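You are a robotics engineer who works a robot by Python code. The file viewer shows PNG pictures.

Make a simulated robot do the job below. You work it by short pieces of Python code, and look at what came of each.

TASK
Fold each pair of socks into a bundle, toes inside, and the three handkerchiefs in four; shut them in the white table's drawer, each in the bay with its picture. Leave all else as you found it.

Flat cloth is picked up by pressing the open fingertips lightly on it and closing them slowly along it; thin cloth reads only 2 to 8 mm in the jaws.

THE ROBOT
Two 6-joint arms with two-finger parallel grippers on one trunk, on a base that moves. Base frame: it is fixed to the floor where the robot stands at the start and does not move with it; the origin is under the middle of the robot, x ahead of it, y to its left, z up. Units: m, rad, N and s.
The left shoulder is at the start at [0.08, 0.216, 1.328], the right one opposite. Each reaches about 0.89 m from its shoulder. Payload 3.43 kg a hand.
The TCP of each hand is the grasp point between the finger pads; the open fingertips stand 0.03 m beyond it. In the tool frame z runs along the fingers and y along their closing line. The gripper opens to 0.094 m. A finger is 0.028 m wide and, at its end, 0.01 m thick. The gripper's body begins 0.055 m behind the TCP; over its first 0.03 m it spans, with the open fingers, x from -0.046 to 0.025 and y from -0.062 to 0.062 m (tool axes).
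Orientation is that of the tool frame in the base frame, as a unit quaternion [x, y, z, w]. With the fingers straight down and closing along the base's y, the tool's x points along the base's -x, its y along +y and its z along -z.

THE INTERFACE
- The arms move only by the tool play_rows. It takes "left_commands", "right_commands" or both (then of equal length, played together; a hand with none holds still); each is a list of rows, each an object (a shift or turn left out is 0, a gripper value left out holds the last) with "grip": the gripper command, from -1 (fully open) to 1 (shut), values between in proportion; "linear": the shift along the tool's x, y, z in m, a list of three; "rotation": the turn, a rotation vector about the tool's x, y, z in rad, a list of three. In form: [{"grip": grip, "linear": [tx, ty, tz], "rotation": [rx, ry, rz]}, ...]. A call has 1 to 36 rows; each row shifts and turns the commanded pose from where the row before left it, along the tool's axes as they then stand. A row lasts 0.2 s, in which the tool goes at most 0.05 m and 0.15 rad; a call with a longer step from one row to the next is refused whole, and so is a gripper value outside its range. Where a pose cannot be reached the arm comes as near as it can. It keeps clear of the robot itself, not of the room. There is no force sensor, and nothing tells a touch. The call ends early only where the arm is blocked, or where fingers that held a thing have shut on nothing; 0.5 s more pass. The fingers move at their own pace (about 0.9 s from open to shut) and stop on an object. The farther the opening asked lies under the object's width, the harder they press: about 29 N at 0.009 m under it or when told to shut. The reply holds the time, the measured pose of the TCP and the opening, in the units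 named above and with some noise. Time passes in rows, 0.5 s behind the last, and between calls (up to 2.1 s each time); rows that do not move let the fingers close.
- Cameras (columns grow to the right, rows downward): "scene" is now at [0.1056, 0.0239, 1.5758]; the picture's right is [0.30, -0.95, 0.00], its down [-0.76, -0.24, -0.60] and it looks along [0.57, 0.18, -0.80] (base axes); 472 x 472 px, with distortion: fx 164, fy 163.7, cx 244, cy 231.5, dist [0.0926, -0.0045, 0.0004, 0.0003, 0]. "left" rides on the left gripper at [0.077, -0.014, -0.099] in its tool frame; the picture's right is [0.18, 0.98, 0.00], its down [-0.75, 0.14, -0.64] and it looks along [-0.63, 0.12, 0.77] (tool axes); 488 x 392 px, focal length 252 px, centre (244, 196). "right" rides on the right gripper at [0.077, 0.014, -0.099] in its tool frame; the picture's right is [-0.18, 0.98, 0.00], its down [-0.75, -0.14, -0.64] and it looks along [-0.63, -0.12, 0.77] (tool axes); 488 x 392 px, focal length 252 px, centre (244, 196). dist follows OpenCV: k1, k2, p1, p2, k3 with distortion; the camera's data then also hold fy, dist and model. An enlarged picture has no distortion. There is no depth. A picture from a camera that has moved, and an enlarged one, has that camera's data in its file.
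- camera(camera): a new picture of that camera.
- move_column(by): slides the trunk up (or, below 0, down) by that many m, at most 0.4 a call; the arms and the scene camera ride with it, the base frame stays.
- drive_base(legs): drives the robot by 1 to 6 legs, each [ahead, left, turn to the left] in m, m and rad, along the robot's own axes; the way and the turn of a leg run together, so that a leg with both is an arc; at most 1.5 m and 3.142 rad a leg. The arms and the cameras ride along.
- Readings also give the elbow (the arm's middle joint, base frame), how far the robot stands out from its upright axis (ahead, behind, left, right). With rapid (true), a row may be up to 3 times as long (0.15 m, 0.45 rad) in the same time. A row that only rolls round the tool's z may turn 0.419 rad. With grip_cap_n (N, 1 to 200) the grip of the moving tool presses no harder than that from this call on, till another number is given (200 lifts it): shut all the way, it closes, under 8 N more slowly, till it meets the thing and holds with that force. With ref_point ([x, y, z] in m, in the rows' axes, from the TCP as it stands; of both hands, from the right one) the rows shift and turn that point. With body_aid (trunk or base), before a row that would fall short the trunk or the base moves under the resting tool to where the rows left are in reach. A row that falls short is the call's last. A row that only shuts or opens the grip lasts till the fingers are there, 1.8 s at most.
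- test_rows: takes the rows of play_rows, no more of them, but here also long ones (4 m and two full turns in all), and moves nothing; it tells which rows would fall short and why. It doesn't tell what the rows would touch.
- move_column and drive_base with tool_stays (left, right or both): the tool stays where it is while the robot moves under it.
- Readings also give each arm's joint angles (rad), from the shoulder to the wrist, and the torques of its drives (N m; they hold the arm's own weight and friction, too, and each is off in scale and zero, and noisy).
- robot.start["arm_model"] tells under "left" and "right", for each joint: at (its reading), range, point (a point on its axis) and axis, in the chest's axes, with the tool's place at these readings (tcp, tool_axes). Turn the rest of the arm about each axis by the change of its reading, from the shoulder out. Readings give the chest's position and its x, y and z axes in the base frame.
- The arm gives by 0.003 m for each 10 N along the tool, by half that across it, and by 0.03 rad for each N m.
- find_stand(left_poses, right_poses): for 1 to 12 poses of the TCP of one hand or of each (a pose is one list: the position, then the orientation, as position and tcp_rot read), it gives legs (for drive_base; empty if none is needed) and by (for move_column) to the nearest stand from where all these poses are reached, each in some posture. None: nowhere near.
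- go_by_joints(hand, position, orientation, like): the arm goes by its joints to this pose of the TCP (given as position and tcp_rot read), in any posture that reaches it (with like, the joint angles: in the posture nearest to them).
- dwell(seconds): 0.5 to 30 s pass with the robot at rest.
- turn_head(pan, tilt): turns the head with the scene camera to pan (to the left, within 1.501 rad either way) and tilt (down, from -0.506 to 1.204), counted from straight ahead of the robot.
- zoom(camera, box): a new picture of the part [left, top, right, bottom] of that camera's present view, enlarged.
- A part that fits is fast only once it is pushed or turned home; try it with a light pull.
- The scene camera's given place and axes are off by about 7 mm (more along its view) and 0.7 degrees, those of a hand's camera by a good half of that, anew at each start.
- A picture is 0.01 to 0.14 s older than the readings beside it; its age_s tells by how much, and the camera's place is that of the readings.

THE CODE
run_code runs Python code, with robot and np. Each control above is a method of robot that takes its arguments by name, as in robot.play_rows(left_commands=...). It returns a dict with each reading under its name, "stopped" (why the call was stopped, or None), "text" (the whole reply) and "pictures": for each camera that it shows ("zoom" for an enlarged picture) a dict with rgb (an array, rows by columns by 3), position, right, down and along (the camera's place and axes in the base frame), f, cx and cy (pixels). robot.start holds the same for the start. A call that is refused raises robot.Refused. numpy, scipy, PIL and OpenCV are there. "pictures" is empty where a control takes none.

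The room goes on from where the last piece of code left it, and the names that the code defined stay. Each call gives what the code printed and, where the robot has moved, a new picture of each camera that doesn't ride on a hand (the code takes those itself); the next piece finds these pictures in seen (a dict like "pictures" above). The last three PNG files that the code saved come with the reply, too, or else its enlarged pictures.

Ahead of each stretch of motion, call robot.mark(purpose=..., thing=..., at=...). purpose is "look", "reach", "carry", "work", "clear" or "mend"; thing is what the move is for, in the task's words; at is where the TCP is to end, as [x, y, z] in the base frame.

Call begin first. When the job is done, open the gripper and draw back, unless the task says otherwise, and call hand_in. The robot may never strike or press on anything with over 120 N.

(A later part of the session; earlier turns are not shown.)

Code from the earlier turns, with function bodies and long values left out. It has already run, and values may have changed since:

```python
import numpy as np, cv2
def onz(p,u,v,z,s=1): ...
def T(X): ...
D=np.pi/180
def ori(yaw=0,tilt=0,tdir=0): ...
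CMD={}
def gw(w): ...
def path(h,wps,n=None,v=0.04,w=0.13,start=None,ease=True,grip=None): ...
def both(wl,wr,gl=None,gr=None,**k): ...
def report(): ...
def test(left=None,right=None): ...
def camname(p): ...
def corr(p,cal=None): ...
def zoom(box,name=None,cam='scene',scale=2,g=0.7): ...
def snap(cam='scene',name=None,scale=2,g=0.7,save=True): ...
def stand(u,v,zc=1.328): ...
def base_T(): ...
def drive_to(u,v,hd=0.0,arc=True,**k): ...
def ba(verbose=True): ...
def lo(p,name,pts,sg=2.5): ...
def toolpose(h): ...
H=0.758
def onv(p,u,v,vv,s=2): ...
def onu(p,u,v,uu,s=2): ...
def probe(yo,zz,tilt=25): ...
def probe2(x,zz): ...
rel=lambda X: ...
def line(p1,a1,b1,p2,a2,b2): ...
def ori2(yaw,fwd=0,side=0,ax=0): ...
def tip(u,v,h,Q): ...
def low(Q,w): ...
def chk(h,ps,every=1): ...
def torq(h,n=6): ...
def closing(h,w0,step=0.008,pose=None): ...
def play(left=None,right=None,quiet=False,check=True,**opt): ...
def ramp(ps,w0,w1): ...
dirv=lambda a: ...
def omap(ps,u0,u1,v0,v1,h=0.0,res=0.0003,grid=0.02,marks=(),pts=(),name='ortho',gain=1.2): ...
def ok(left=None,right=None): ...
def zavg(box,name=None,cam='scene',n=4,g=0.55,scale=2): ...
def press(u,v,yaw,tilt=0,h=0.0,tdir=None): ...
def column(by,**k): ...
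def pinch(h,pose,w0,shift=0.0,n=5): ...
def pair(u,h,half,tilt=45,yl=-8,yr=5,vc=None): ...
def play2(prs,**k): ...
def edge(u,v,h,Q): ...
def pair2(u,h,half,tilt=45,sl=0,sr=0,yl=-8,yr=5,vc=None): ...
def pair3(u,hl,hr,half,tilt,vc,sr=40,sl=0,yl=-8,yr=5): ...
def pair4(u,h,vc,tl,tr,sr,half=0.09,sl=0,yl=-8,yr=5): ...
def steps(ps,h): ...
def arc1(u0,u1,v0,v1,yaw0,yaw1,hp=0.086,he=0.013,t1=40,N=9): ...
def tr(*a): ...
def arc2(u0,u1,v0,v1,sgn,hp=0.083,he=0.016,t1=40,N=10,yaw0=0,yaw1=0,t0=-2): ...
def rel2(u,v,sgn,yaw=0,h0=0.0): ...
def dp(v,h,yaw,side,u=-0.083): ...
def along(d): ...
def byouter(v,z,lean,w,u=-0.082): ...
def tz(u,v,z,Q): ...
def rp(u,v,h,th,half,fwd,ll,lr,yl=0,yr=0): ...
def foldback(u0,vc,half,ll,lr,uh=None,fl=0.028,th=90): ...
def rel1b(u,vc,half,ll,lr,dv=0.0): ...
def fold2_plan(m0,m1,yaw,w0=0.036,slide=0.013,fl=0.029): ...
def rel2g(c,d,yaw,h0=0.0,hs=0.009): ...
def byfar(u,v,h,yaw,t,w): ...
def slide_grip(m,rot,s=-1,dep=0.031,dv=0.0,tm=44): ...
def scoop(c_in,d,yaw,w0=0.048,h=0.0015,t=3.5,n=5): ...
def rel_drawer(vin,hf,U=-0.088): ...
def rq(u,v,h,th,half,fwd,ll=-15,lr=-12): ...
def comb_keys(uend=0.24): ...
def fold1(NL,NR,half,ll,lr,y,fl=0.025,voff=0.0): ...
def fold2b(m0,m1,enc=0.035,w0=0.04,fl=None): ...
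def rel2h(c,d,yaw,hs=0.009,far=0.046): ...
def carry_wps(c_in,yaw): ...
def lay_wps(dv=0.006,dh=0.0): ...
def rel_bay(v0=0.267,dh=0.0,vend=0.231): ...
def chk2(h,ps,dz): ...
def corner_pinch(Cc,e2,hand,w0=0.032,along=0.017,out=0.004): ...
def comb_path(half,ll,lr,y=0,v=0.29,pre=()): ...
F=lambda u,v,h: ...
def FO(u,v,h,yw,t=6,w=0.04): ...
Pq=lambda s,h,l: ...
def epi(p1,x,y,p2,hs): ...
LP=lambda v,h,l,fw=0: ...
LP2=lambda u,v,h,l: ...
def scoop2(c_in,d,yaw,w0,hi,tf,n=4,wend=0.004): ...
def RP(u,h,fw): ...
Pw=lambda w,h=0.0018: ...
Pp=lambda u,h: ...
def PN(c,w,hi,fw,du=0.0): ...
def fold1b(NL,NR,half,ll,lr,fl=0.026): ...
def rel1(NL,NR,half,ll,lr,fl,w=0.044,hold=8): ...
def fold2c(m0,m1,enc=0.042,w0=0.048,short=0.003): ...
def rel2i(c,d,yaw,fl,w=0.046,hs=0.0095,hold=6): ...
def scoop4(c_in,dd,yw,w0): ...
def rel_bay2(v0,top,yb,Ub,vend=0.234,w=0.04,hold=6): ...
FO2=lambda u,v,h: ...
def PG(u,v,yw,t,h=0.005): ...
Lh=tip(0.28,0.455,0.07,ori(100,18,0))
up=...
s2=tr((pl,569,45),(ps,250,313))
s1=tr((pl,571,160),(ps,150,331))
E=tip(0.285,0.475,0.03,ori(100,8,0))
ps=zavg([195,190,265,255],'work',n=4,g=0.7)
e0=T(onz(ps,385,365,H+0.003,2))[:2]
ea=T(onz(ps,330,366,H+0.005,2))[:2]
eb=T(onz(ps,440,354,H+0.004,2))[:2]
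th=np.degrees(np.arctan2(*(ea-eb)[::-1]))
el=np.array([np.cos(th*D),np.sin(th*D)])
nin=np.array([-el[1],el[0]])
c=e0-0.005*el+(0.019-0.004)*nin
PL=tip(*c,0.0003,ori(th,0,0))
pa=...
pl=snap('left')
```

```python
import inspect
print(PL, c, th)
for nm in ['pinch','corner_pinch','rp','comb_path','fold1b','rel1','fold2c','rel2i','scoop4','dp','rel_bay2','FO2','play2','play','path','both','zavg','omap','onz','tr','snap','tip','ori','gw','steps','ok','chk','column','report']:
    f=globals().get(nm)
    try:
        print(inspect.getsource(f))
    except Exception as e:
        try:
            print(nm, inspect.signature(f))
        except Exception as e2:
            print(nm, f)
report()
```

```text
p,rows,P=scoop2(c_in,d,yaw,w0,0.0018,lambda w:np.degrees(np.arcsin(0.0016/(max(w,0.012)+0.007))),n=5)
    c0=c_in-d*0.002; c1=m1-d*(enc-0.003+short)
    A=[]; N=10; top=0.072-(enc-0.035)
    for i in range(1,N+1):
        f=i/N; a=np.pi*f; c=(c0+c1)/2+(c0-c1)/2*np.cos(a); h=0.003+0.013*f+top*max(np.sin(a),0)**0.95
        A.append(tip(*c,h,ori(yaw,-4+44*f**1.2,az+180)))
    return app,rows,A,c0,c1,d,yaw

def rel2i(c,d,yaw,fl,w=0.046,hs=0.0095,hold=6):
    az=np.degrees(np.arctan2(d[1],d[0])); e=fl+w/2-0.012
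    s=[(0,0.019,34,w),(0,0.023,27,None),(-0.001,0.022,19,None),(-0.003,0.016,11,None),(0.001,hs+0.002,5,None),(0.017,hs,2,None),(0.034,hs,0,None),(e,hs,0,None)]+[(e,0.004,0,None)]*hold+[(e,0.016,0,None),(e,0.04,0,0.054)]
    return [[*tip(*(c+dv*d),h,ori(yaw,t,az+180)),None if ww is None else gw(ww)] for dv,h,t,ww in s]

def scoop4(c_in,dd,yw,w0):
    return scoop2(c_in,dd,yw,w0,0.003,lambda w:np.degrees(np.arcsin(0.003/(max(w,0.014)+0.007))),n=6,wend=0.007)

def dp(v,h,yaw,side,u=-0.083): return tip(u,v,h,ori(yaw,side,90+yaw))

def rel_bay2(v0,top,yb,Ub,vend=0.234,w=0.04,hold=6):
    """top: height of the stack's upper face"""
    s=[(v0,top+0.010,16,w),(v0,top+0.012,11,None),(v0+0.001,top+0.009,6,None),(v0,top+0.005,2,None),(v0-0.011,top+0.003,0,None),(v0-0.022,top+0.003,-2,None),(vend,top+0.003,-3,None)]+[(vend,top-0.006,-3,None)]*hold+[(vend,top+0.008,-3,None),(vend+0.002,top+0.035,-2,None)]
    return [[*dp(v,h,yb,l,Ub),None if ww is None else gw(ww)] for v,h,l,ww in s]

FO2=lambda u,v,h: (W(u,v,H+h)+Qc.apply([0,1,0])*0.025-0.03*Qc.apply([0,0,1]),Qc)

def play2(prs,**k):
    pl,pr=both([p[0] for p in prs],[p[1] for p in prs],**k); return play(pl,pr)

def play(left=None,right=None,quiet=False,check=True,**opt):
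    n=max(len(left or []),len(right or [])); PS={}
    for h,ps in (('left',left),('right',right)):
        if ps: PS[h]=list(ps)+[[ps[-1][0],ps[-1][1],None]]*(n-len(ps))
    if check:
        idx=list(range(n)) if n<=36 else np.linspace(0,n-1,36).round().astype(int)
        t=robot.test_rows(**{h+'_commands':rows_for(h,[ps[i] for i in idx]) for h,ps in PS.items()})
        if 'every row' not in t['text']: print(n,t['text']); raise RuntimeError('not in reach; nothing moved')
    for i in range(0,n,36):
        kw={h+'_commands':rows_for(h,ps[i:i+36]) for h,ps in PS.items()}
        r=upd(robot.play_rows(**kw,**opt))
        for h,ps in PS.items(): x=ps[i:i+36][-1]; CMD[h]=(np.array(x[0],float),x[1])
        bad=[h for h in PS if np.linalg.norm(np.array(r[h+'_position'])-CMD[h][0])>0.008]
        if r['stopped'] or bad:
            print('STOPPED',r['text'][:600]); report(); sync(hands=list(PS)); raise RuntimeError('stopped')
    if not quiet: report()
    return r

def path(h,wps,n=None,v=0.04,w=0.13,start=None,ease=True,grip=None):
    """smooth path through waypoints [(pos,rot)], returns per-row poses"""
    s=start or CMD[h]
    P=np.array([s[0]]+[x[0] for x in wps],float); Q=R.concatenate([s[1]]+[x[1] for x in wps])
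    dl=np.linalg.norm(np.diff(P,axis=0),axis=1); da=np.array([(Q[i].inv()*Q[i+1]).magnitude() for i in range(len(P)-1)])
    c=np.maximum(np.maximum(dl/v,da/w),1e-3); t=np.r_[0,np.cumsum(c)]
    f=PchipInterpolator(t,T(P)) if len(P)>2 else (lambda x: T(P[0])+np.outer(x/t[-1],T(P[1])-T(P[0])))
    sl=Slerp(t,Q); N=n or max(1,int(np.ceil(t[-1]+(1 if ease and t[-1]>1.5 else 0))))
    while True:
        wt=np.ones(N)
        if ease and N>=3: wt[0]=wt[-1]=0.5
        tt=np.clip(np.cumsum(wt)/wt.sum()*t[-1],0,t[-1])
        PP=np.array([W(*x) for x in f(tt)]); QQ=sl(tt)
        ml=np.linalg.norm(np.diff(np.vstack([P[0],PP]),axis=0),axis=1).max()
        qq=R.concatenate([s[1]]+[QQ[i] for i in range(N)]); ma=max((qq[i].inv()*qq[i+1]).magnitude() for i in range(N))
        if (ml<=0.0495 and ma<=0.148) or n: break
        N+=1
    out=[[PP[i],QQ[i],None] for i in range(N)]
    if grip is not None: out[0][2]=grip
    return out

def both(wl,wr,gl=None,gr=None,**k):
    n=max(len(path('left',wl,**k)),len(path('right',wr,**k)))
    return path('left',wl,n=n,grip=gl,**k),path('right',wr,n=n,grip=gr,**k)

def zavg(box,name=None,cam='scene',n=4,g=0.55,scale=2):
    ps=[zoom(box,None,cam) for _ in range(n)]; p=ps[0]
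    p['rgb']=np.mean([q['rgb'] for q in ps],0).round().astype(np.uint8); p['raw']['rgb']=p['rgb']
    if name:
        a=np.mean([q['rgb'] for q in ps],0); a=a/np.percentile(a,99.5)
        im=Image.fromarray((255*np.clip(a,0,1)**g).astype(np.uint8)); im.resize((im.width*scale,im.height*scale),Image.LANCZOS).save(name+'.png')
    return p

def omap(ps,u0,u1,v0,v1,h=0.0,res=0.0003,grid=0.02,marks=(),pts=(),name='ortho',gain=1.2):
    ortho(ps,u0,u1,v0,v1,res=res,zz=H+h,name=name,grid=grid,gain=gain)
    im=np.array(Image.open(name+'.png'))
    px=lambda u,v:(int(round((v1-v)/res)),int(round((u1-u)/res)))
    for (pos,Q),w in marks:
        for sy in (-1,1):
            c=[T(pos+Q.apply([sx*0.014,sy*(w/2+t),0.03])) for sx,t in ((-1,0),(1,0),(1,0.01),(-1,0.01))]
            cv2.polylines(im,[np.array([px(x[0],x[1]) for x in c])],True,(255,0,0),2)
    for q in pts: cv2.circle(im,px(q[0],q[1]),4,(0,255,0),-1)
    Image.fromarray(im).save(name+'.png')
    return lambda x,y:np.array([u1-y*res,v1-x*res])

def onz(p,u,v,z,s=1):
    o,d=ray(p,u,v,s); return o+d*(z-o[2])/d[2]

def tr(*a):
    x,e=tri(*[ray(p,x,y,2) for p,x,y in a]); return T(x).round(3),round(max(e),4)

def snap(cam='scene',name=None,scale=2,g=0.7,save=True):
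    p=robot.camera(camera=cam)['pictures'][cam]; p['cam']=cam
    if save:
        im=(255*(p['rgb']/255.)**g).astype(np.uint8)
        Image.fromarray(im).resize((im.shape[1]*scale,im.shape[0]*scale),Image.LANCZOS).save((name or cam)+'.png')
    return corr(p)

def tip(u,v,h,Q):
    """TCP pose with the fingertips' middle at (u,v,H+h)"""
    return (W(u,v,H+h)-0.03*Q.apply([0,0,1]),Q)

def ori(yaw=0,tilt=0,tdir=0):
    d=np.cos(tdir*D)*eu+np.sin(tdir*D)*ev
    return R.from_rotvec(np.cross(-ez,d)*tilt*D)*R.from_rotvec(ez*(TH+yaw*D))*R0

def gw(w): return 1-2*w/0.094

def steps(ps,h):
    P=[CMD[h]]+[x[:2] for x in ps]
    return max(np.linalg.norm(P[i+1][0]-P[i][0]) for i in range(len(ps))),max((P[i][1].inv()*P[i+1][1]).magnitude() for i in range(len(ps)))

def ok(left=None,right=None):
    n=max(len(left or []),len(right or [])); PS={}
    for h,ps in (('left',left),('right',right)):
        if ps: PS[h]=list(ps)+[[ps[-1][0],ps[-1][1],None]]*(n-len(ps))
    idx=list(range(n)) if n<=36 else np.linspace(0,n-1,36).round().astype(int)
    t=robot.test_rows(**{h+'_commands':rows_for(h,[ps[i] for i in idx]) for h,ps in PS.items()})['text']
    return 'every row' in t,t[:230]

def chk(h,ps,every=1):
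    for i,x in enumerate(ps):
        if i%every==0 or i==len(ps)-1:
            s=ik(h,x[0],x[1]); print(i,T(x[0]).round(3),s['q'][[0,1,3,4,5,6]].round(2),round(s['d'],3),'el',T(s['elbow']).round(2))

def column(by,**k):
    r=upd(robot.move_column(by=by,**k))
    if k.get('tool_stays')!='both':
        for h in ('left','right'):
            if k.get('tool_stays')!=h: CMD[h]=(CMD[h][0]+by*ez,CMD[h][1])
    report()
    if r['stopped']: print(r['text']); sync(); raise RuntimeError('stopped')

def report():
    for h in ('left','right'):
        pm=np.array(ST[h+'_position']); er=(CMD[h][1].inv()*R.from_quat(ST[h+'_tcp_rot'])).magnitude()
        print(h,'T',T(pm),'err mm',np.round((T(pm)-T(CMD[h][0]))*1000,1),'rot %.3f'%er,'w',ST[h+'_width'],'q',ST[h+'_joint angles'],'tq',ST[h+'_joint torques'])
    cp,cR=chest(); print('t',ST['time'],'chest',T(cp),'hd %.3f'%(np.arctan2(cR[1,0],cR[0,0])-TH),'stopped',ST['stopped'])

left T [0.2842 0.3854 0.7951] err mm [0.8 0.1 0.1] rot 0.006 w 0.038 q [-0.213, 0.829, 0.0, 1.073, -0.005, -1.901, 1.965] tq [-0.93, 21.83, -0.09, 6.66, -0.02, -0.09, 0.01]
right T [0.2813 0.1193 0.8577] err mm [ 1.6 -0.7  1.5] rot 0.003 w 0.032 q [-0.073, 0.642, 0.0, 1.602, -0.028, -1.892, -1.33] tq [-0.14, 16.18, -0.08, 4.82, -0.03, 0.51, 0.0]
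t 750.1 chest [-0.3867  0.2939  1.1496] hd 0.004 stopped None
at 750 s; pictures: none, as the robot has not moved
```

```python
print(T(PL[0]),c,th)
pl=zavg([0,0,488,392],'l','left',n=3)
ps=zavg([195,190,270,255],'s')
f=omap([pl],0.14,0.34,0.22,0.46,h=0.002,marks=[(PL,0.038)])
```

```text
[0.2834 0.3853 0.7883] [0.2834 0.3853] 100.5404329008942
at 750 s; pictures: l.png, s.png, ortho.png
```

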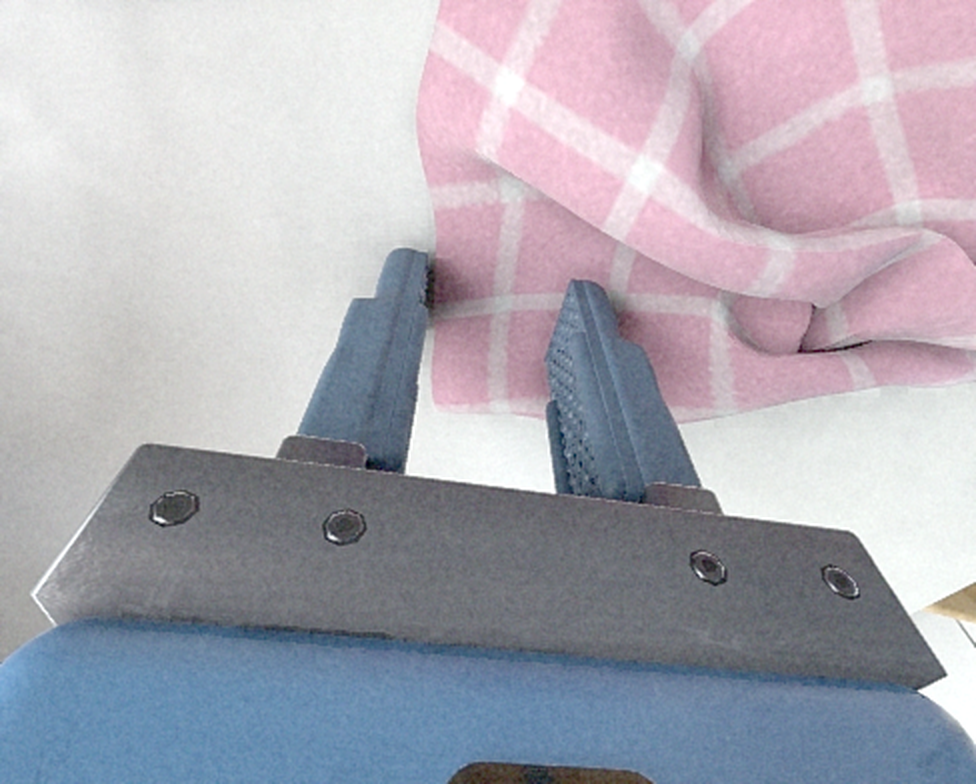

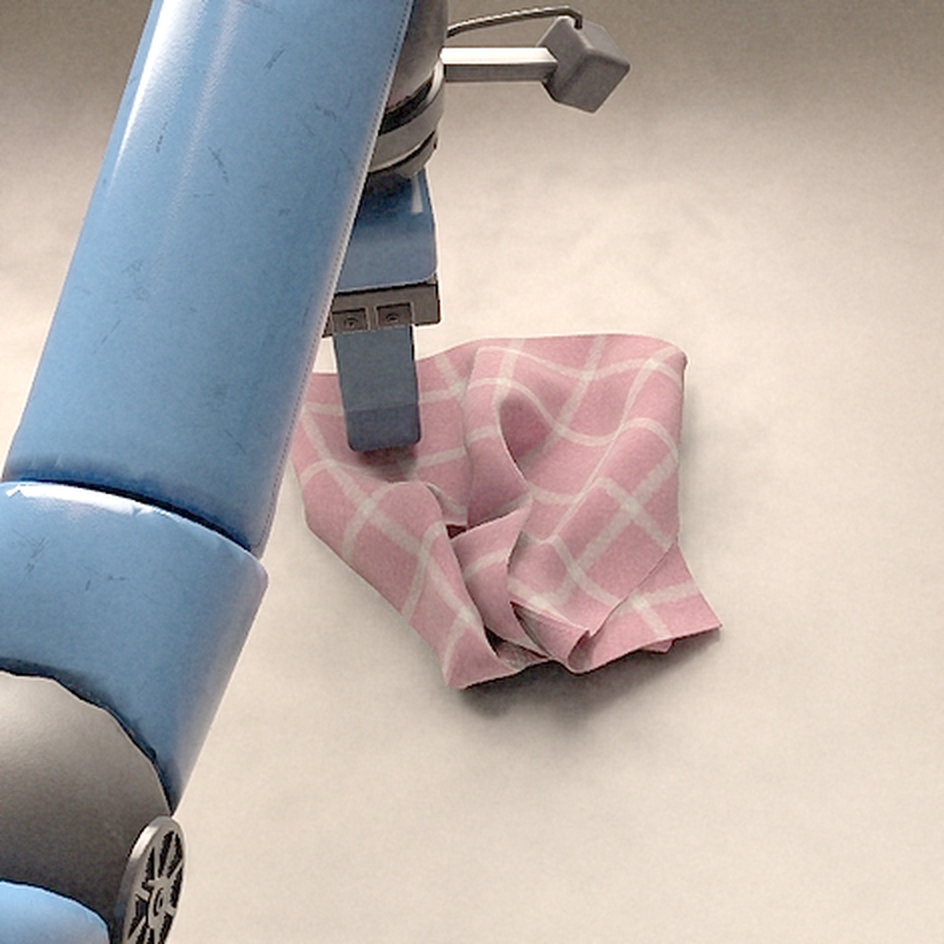

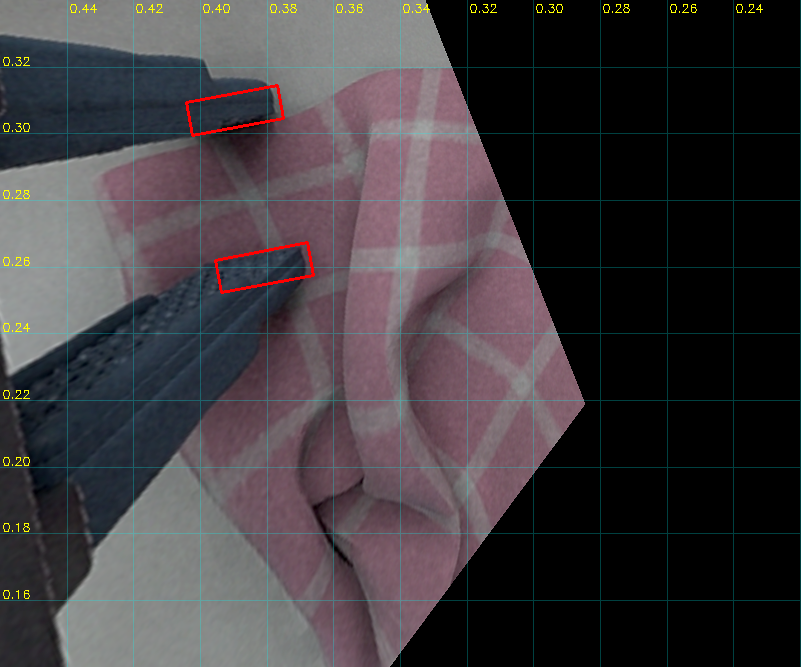

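```python
c=np.array([0.2865,0.386]); PL=tip(*c,0.0003,ori(th))
robot.mark(purpose='reach',thing='pink handkerchief',at=list(PL[0]))
play(left=[[*tip(*c,0.005,ori(th)),None],[*PL,None]]+pinch('left',PL,0.038,0,4))
pl=zavg([0,0,488,392],'l','left',n=3)
ps=zavg([195,190,270,255],'s')
```

```text
left T [0.2876 0.3864 0.7909] err mm [1.1 0.4 2.6] rot 0.003 w 0.0076 q [-0.208, 0.841, 0.0, 1.037, 0.002, -1.878, 1.962] tq [0.15, 20.37, -0.08, 5.34, -0.16, 0.18, 0.04]
right T [0.2808 0.119  0.8581] err mm [ 1.  -1.   1.9] rot 0.003 w 0.032 q [-0.073, 0.642, 0.0, 1.602, -0.028, -1.892, -1.33] tq [-0.16, 15.89, 0.13, 4.98, -0.03, 0.58, 0.04]
t 757.5 chest [-0.3873  0.2936  1.1496] hd 0.004 stopped None
at 758 s; pictures: scene, l.png, s.png
```

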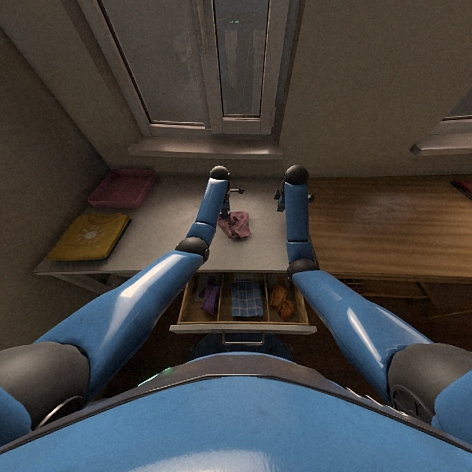

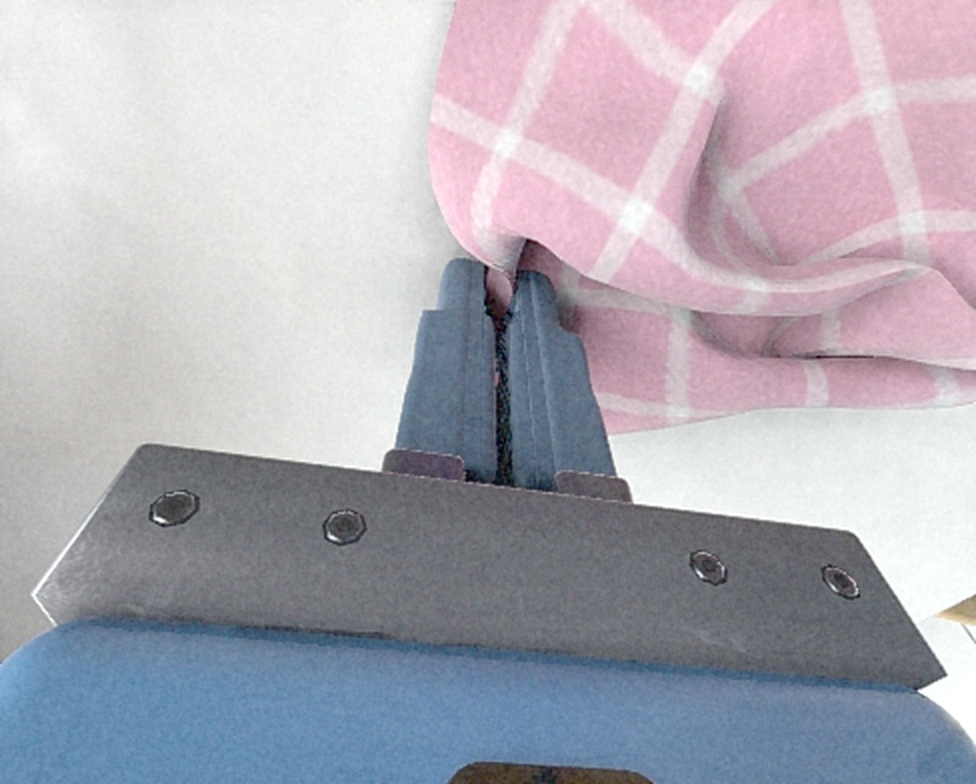

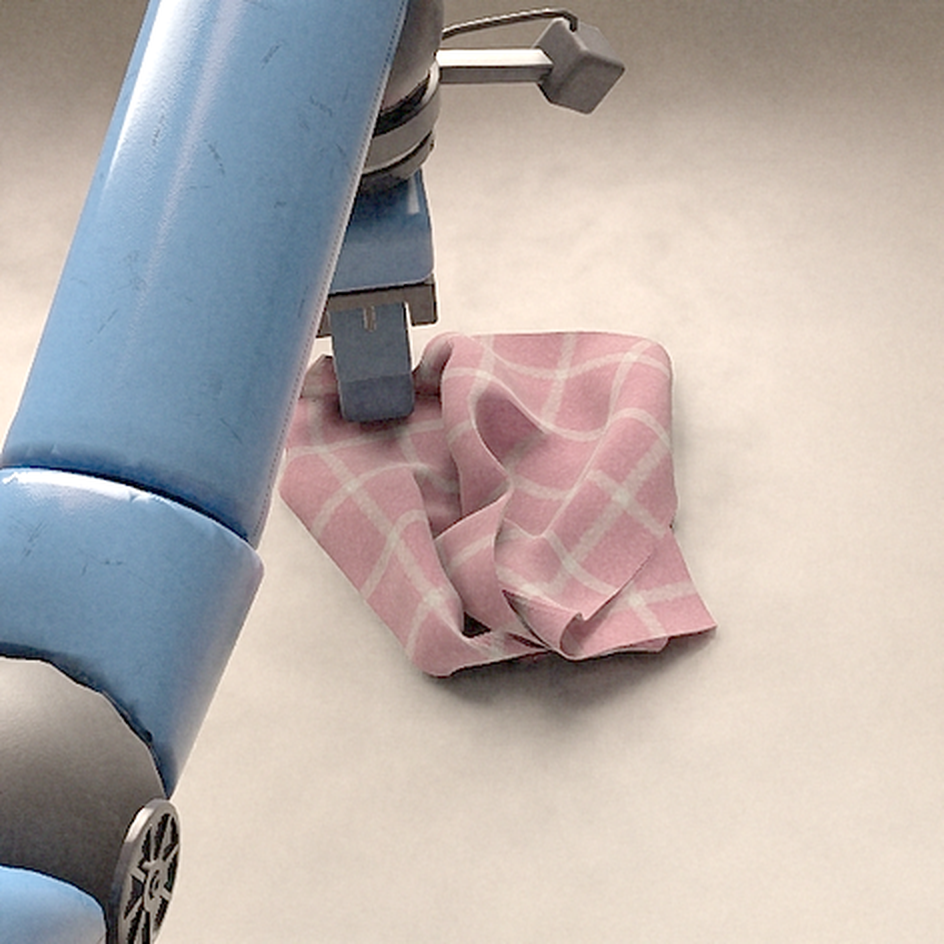

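```python
tg=tip(0.292,0.475,0.028,ori(95))
robot.mark(purpose='work',thing='pink handkerchief',at=list(tg[0]))
play(left=path('left',[tip(0.288,0.40,0.014,ori(99)),tip(0.29,0.44,0.024,ori(97)),tg],v=0.018))
pl=zavg([0,0,488,392],'l','left',n=3)
ps=zavg([185,185,270,255],'s')
pr=zavg([0,0,488,392],'r','right',n=3)
```

```text
left T [0.2924 0.4762 0.8158] err mm [ 0.4  1.2 -0.2] rot 0.003 w 0.0072 q [-0.061, 0.836, 0.0, 1.127, -0.002, -1.963, 1.717] tq [-1.0, 23.02, -0.07, 6.17, -0.14, 0.03, 0.08]
right T [0.2811 0.1191 0.8578] err mm [ 1.4 -0.9  1.6] rot 0.003 w 0.032 q [-0.073, 0.642, 0.0, 1.602, -0.028, -1.892, -1.33] tq [-0.27, 15.74, -0.14, 4.84, -0.13, 0.57, 0.02]
t 759.3 chest [-0.3868  0.2938  1.1496] hd 0.004 stopped None
at 759 s; pictures: scene, l.png, s.png, r.png
```

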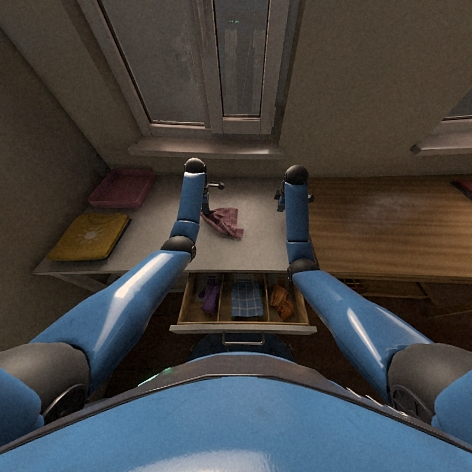

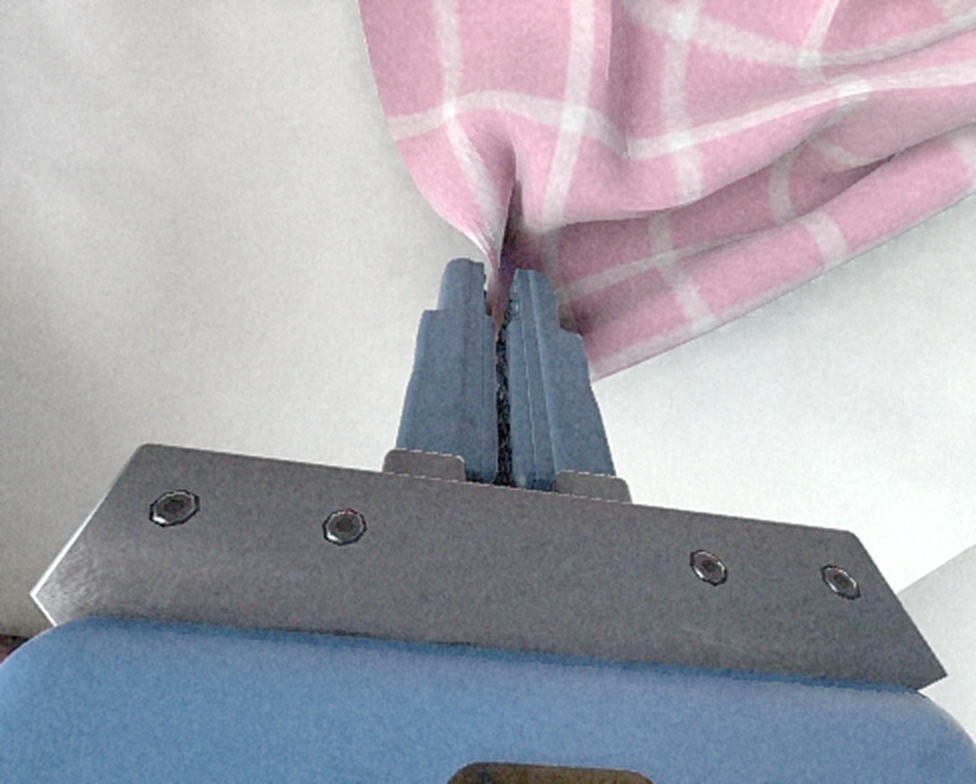

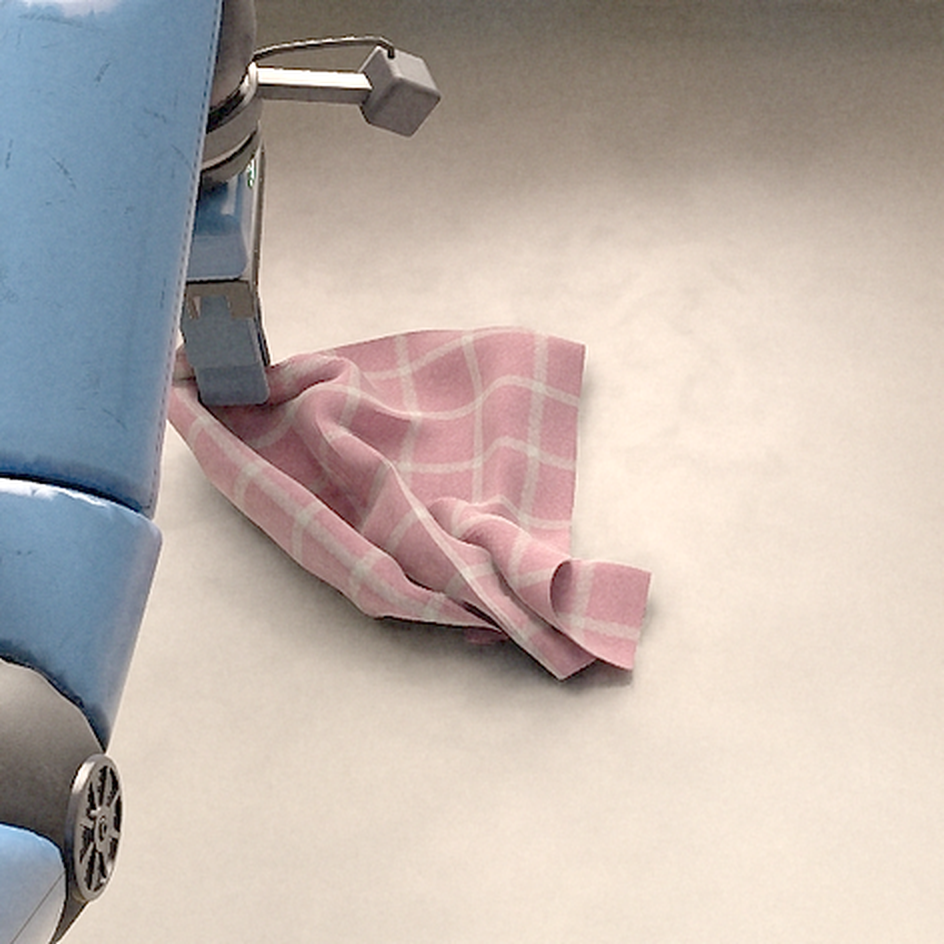

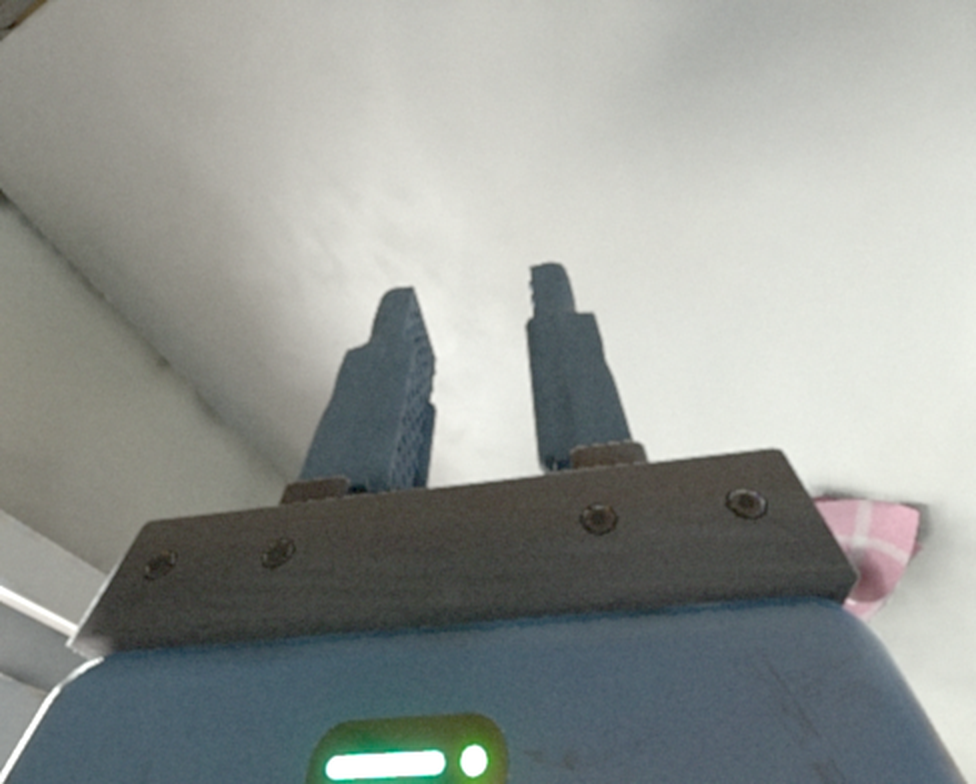

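```python
for h in (0.002,0.008):
    print(h,[T(onz(ps,x,y,H+h,2))[:2].round(4) for x,y in [(585,345),(545,332),(510,327),(420,331),(580,405),(575,470),(651,572),(632,668),(563,679)]])
f=omap([ps],0.12,0.40,0.22,0.54,h=0.002,res=0.0004)
pz=zavg([215,200,250,230],'s2')
```

```text
0.002 [array([0.3412, 0.3216]), array([0.3495, 0.3409]), array([0.3525, 0.3577]), array([0.3492, 0.4004]), array([0.3029, 0.3228]), array([0.2635, 0.3239]), array([0.2065, 0.2894]), array([0.1564, 0.2969]), array([0.1506, 0.3253])]
0.008 [array([0.3353, 0.3213]), array([0.3435, 0.3404]), array([0.3466, 0.3571]), array([0.3433, 0.3994]), array([0.2974, 0.3225]), array([0.2584, 0.3236]), array([0.2019, 0.2894]), array([0.1523, 0.2968]), array([0.1466, 0.325 ])]
at 759 s; pictures: ortho.png, s2.png
```

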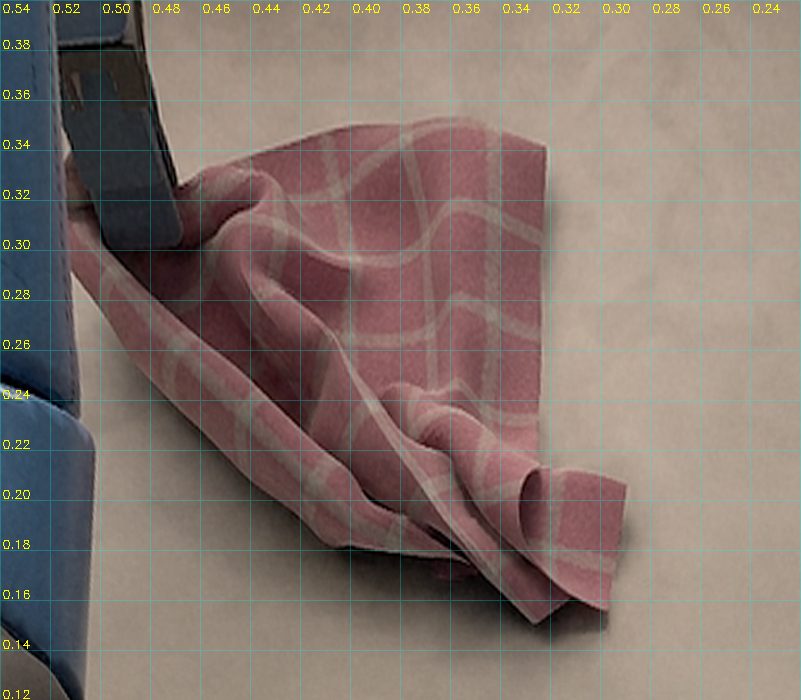

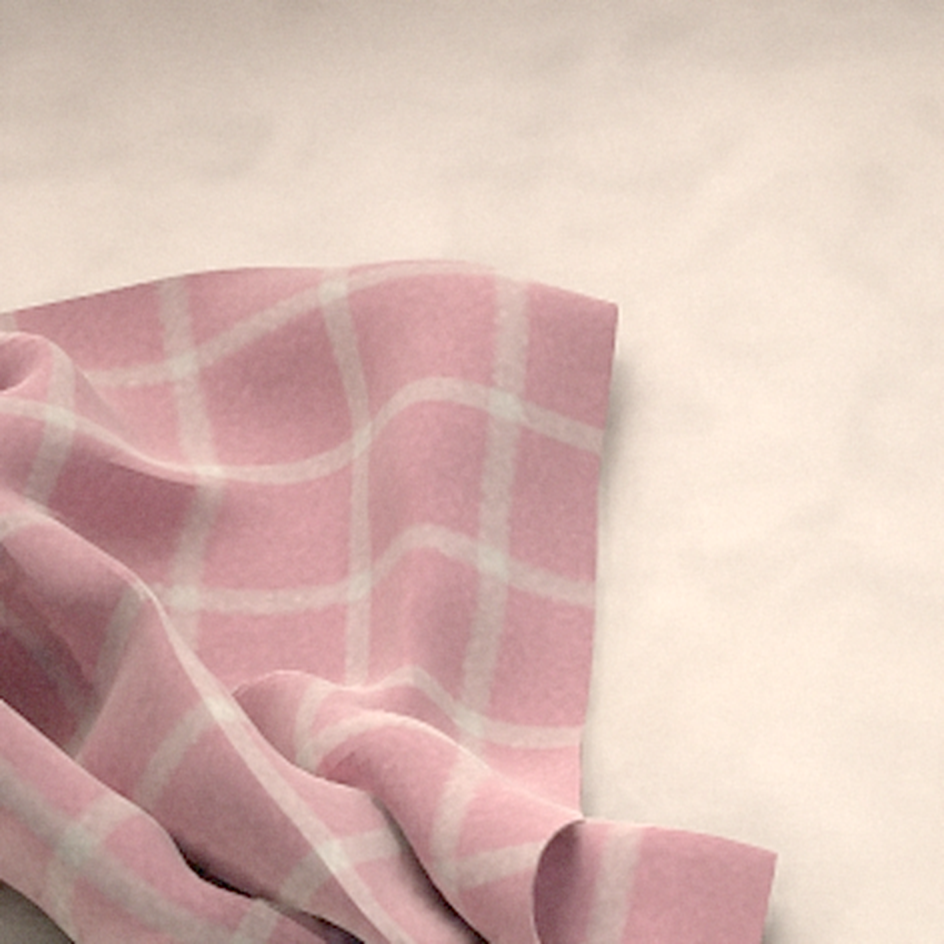

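```python
tg=tip(0.232,0.495,0.026,ori(88))
robot.mark(purpose='work',thing='pink handkerchief',at=list(tg[0]))
wl=[tip(0.262,0.482,0.028,ori(92)),tg]
wr=[tip(0.295,0.20,0.06,ori(82,14,0))]
pl_,pr_=both(wl,wr,v=0.016)
print(ok(pl_,pr_))
play(pl_,pr_)
pl=zavg([0,0,488,392],'l','left',n=3)
ps=zavg([185,190,270,260],'s')
f=omap([ps],0.08,0.38,0.24,0.56,h=0.002,res=0.0004)
```

```text
(False, 'left hand would fall short: row 3, 4, 5, 6, 7 (row 3: joint 5 at its end (1 is at the shoulder); short by 0.012 m and 0.017 rad; the last pose is in reach with the trunk moved by 0.05 m; with body_aid the robot looks for a place f')
7 left hand would fall short: row 3, 4, 5, 6, 7 (row 3: joint 5 at its end (1 is at the shoulder); short by 0.012 m and 0.017 rad; the last pose is in reach with the trunk moved by 0.05 m; with body_aid the robot looks for a place from which the rows are in reach)
Traceback (most recent call last):
  File "code266", line 8, in <module>
    play(pl_,pr_)
    ~~~~^^^^^^^^^
  File "code38", line 10, in play
    if 'every row' not in t['text']: print(n,t['text']); raise RuntimeError('not in reach; nothing moved')
                                                         ^^^^^^^^^^^^^^^^^^^^^^^^^^^^^^^^^^^^^^^^^^^^^^^^^
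RuntimeError: not in reach; nothing moved
at 759 s; pictures: scene
```

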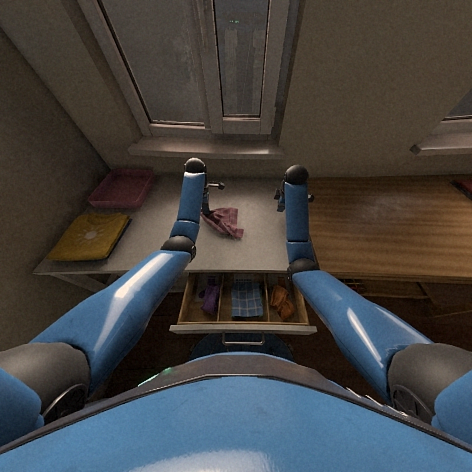

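```python
tg=tip(0.232,0.495,0.024,ori(88,9,0))
robot.mark(purpose='work',thing='pink handkerchief',at=list(tg[0]))
wl=[tip(0.262,0.482,0.026,ori(92,5,0)),tg]
pl_,pr_=both(wl,wr,v=0.016)
print(ok(pl_,pr_))
play(pl_,pr_)
pl=zavg([0,0,488,392],'l','left',n=3)
ps=zavg([185,190,270,260],'s')
f=omap([ps],0.08,0.38,0.24,0.56,h=0.002,res=0.0004)
```

```text
(False, 'left hand would fall short: row 5 (row 5: joint 5 at its end (1 is at the shoulder); short by 0.013 m and 0.035 rad; the last pose is in reach with the trunk moved by 0.05 m; with body_aid the robot looks for a place from which th')
7 left hand would fall short: row 5 (row 5: joint 5 at its end (1 is at the shoulder); short by 0.013 m and 0.035 rad; the last pose is in reach with the trunk moved by 0.05 m; with body_aid the robot looks for a place from which the rows are in reach)
Traceback (most recent call last):
  File "code267", line 7, in <module>
    play(pl_,pr_)
    ~~~~^^^^^^^^^
  File "code38", line 10, in play
    if 'every row' not in t['text']: print(n,t['text']); raise RuntimeError('not in reach; nothing moved')
                                                         ^^^^^^^^^^^^^^^^^^^^^^^^^^^^^^^^^^^^^^^^^^^^^^^^^
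RuntimeError: not in reach; nothing moved
at 759 s; pictures: scene
```

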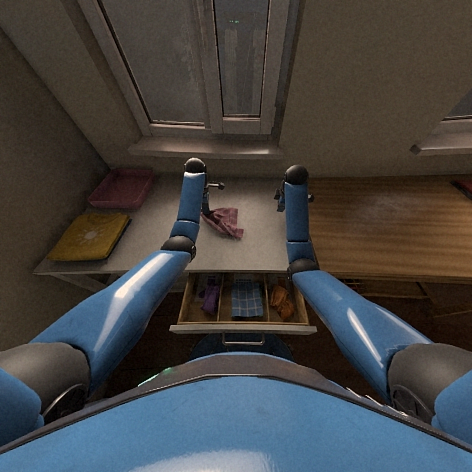

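```python
chk('left',pl_)
for t1,t2 in ((8,14),(10,18)):
    wl=[tip(0.262,0.482,0.026,ori(92,t1,0)),tip(0.232,0.495,0.024,ori(88,t2,0))]
    pl_,pr_=both(wl,wr,v=0.016); print(t1,t2,ok(pl_,pr_)); chk('left',pl_,2)
```

```text
0 [0.286 0.476 0.816] [-0.06  0.81  1.19 -0.   -1.98  1.71] 0.606 el [-0.02  0.49  0.93]
1 [0.275 0.478 0.815] [-0.06  0.75  1.29 -0.   -1.99  1.69] 0.589 el [-0.03  0.49  0.91]
2 [0.264 0.481 0.814] [-0.06  0.7   1.38 -0.   -2.    1.66] 0.573 el [-0.05  0.5   0.9 ]
3 [0.253 0.484 0.813] [-0.05  0.66  1.46 -0.01 -2.01  1.64] 0.557 el [-0.06  0.5   0.88]
4 [0.243 0.488 0.813] [-0.05  0.61  1.53 -0.01 -2.02  1.61] 0.543 el [-0.07  0.5   0.87]
5 [0.232 0.492 0.812] [-0.04  0.57  1.6  -0.01 -2.03  1.58] 0.528 el [-0.08  0.5   0.87]
6 [0.227 0.495 0.812] [-0.03  0.56  1.63 -0.01 -2.03  1.56] 0.521 el [-0.09  0.5   0.86]
8 14 (True, 'every row is in reach')
0 [0.286 0.476 0.816] [-0.06  0.8   1.2  -0.   -1.97  1.71] 0.604 el [-0.02  0.49  0.92]
2 [0.263 0.481 0.814] [-0.06  0.67  1.43 -0.01 -1.98  1.66] 0.563 el [-0.05  0.5   0.89]
4 [0.241 0.488 0.812] [-0.05  0.57  1.6  -0.01 -1.98  1.61] 0.528 el [-0.08  0.5   0.86]
6 [0.225 0.495 0.811] [-0.03  0.5   1.71 -0.01 -1.97  1.56] 0.503 el [-0.1   0.5   0.85]
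10 18 (True, 'every row is in reach')
0 [0.286 0.476 0.816] [-0.06  0.79  1.21 -0.   -1.97  1.71] 0.603 el [-0.02  0.49  0.92]
2 [0.262 0.481 0.814] [-0.06  0.65  1.46 -0.01 -1.97  1.66] 0.557 el [-0.06  0.5   0.88]
4 [0.239 0.488 0.812] [-0.05  0.54  1.65 -0.01 -1.94  1.61] 0.517 el [-0.09  0.5   0.86]
6 [0.223 0.495 0.811] [-0.04  0.46  1.77 -0.01 -1.91  1.56] 0.489 el [-0.11  0.5   0.84]
at 759 s; pictures: scene
```

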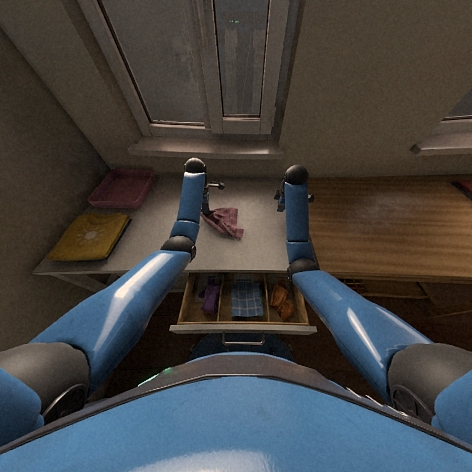

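```python
wl=[tip(0.262,0.482,0.026,ori(92,8,0)),tip(0.232,0.495,0.024,ori(88,14,0))]
robot.mark(purpose='work',thing='pink handkerchief',at=list(wl[-1][0]))
pl_,pr_=both(wl,wr,v=0.016)
play(pl_,pr_)
pl=zavg([0,0,488,392],'l','left',n=3)
ps=zavg([185,190,270,260],'s')
f=omap([ps],0.08,0.38,0.24,0.56,h=0.002,res=0.0004)
```

```text
left T [0.2252 0.4953 0.8114] err mm [0.4 0.3 0.3] rot 0.007 w 0.0024 q [-0.035, 0.504, 0.0, 1.709, -0.01, -1.969, 1.569] tq [-0.62, 17.78, -0.15, 5.77, -0.07, 0.17, 0.06]
right T [0.2883 0.1991 0.8482] err mm [ 0.6 -0.9  1.1] rot 0.007 w 0.032 q [-0.213, 0.733, 0.0, 1.414, -0.054, -1.901, -1.241] tq [-0.28, 17.02, 0.11, 4.89, -0.11, 0.48, 0.06]
t 761.2 chest [-0.3869  0.2939  1.1496] hd 0.004 stopped None
at 761 s; pictures: scene, l.png, s.png, ortho.png
```

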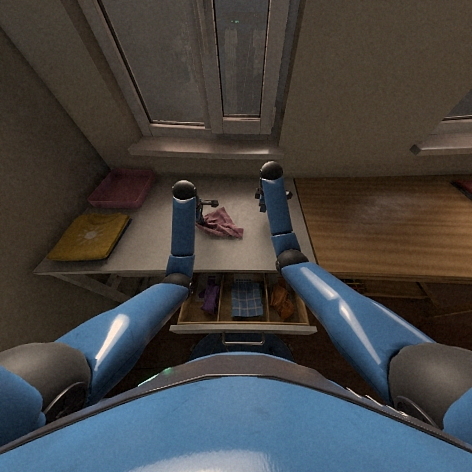

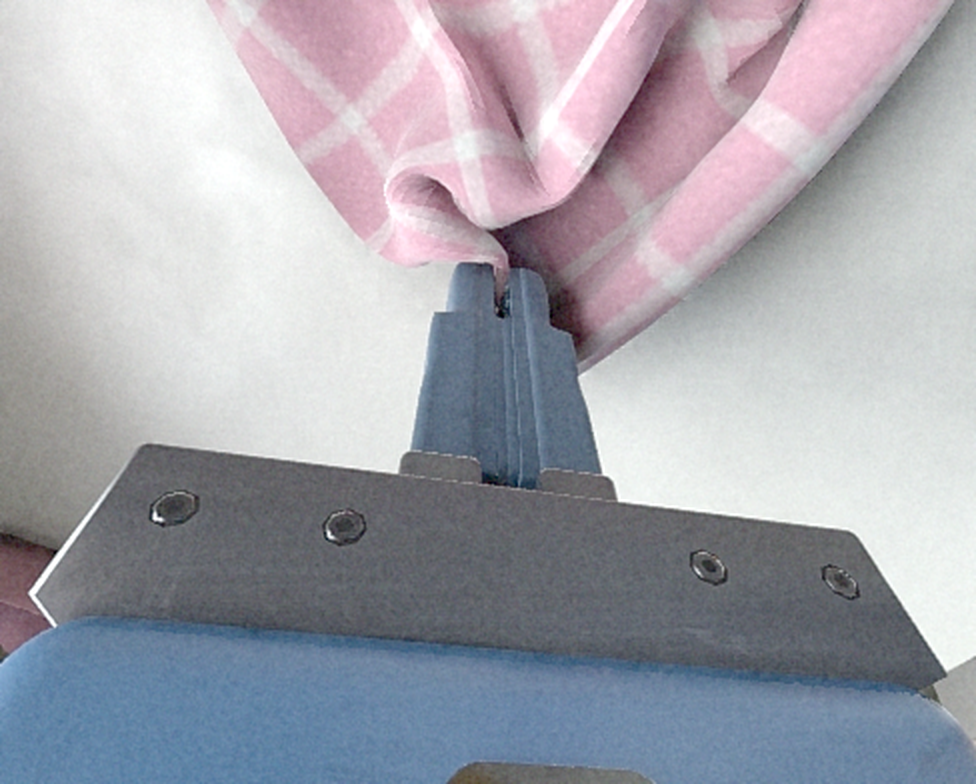

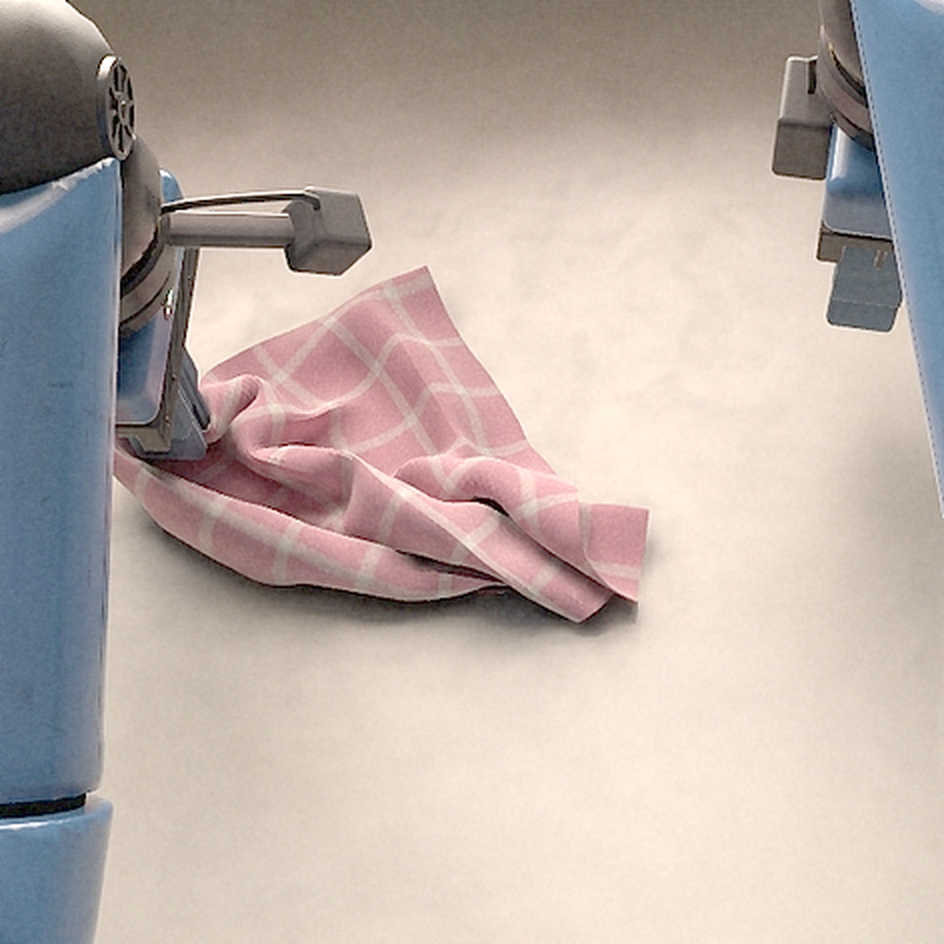

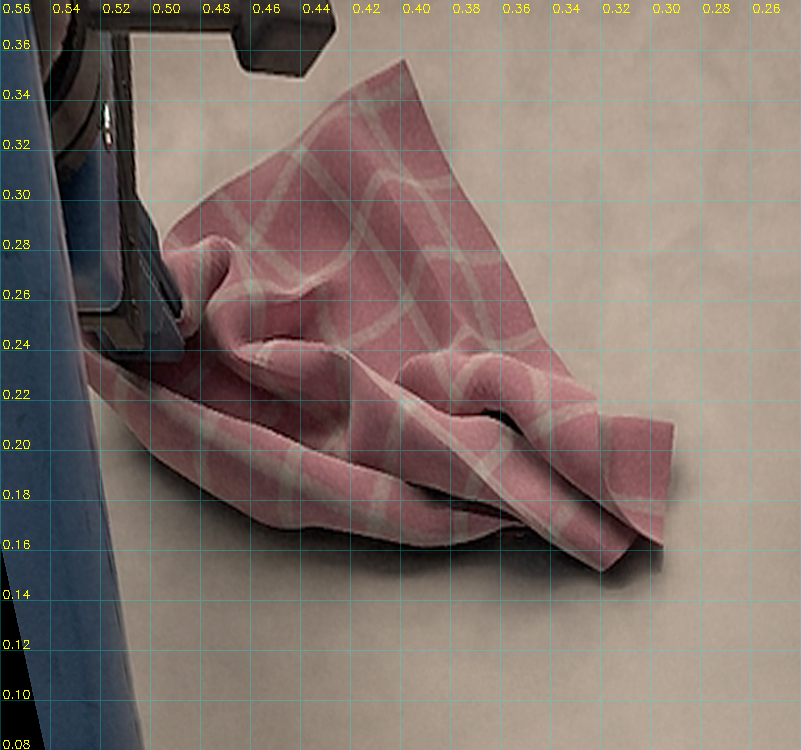

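```python
B=T(onz(ps,427,266,H+0.003,2))[:2]; e2=T(onz(ps,463,343,H+0.003,2))[:2]
c,th=corner_pinch(B,e2,'left',w0=0.036,out=0.007); print(B,e2,c,th)
hov=tip(*c,0.022,ori(th,3,0))
robot.mark(purpose='reach',thing='pink handkerchief',at=list(tip(*c,0.0005,ori(th))[0]))
p0=CMD['left']
a=[[*tip(0.234,0.494,0.02,ori(88,14,0)),gw(0.036)]]
a+=path('left',[tip(0.245,0.495,0.055,ori(80,19,0)),tip(0.30,0.44,0.05,ori(48,11,0)),hov],start=a[0][:2],v=0.03)
print(ok(a),ok([[*tip(*c,0.0005,ori(th)),None]]))
chk('left',a,2)
```

```text
[0.3549 0.3977] [0.3055 0.3772] [0.335  0.4014] 22.57896468700108
(True, 'every row is in reach') (True, 'every row is in reach')
0 [0.227 0.494 0.807] [-0.04  0.5   1.7  -0.01 -1.95  1.56] 0.506 el [-0.1   0.5   0.85]
2 [0.236 0.495 0.841] [-0.03  0.53  1.76 -0.01 -1.96  1.41] 0.492 el [-0.09  0.5   0.85]
4 [0.259 0.478 0.841] [-0.06  0.61  1.61 -0.01 -1.95  1.2 ] 0.525 el [-0.07  0.5   0.87]
6 [0.287 0.448 0.838] [-0.11  0.72  1.41 -0.02 -1.92  1.01] 0.566 el [-0.04  0.48  0.9 ]
8 [0.309 0.426 0.832] [-0.14  0.82  1.2  -0.01 -1.88  0.82] 0.604 el [-0.02  0.47  0.93]
10 [0.329 0.406 0.815] [-0.17  0.94  0.91 -0.01 -1.78  0.61] 0.644 el [0.   0.46 0.97]
11 [0.333 0.401 0.81 ] [-0.17  0.98  0.82 -0.01 -1.75  0.56] 0.654 el [0.01 0.46 0.98]
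at 761 s; pictures: scene
```

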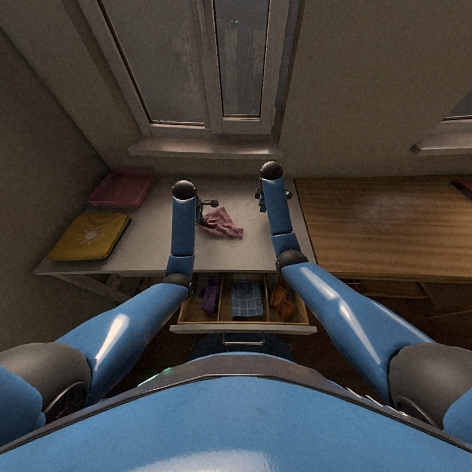

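```python
a=[[*CMD['left'],gw(0.036)]]
a+=path('left',[tip(0.245,0.495,0.055,ori(80,19,0)),tip(0.30,0.44,0.05,ori(48,11,0)),hov],v=0.03)
play(left=a)
PL=tip(*c,0.0005,ori(th))
pl=zavg([0,0,488,392],'l','left',n=3)
ps=zavg([185,190,270,260],'s')
f=omap([pl],0.22,0.40,0.30,0.50,h=0.003,marks=[(PL,0.036)])
```

```text
left T [0.3343 0.4022 0.8098] err mm [ 0.8  0.9 -0.2] rot 0.004 w 0.0364 q [-0.173, 0.984, 0.0, 0.813, -0.009, -1.744, 0.564] tq [-0.98, 24.08, -0.08, 6.81, -0.02, -0.04, 0.1]
right T [0.2887 0.1991 0.8487] err mm [ 0.9 -0.9  1.6] rot 0.007 w 0.032 q [-0.213, 0.735, 0.0, 1.414, -0.054, -1.901, -1.241] tq [-0.22, 17.49, -0.14, 5.0, -0.07, 0.38, 0.06]
t 768.9 chest [-0.3868  0.2939  1.1496] hd 0.004 stopped None
at 769 s; pictures: scene, l.png, s.png, ortho.png
```

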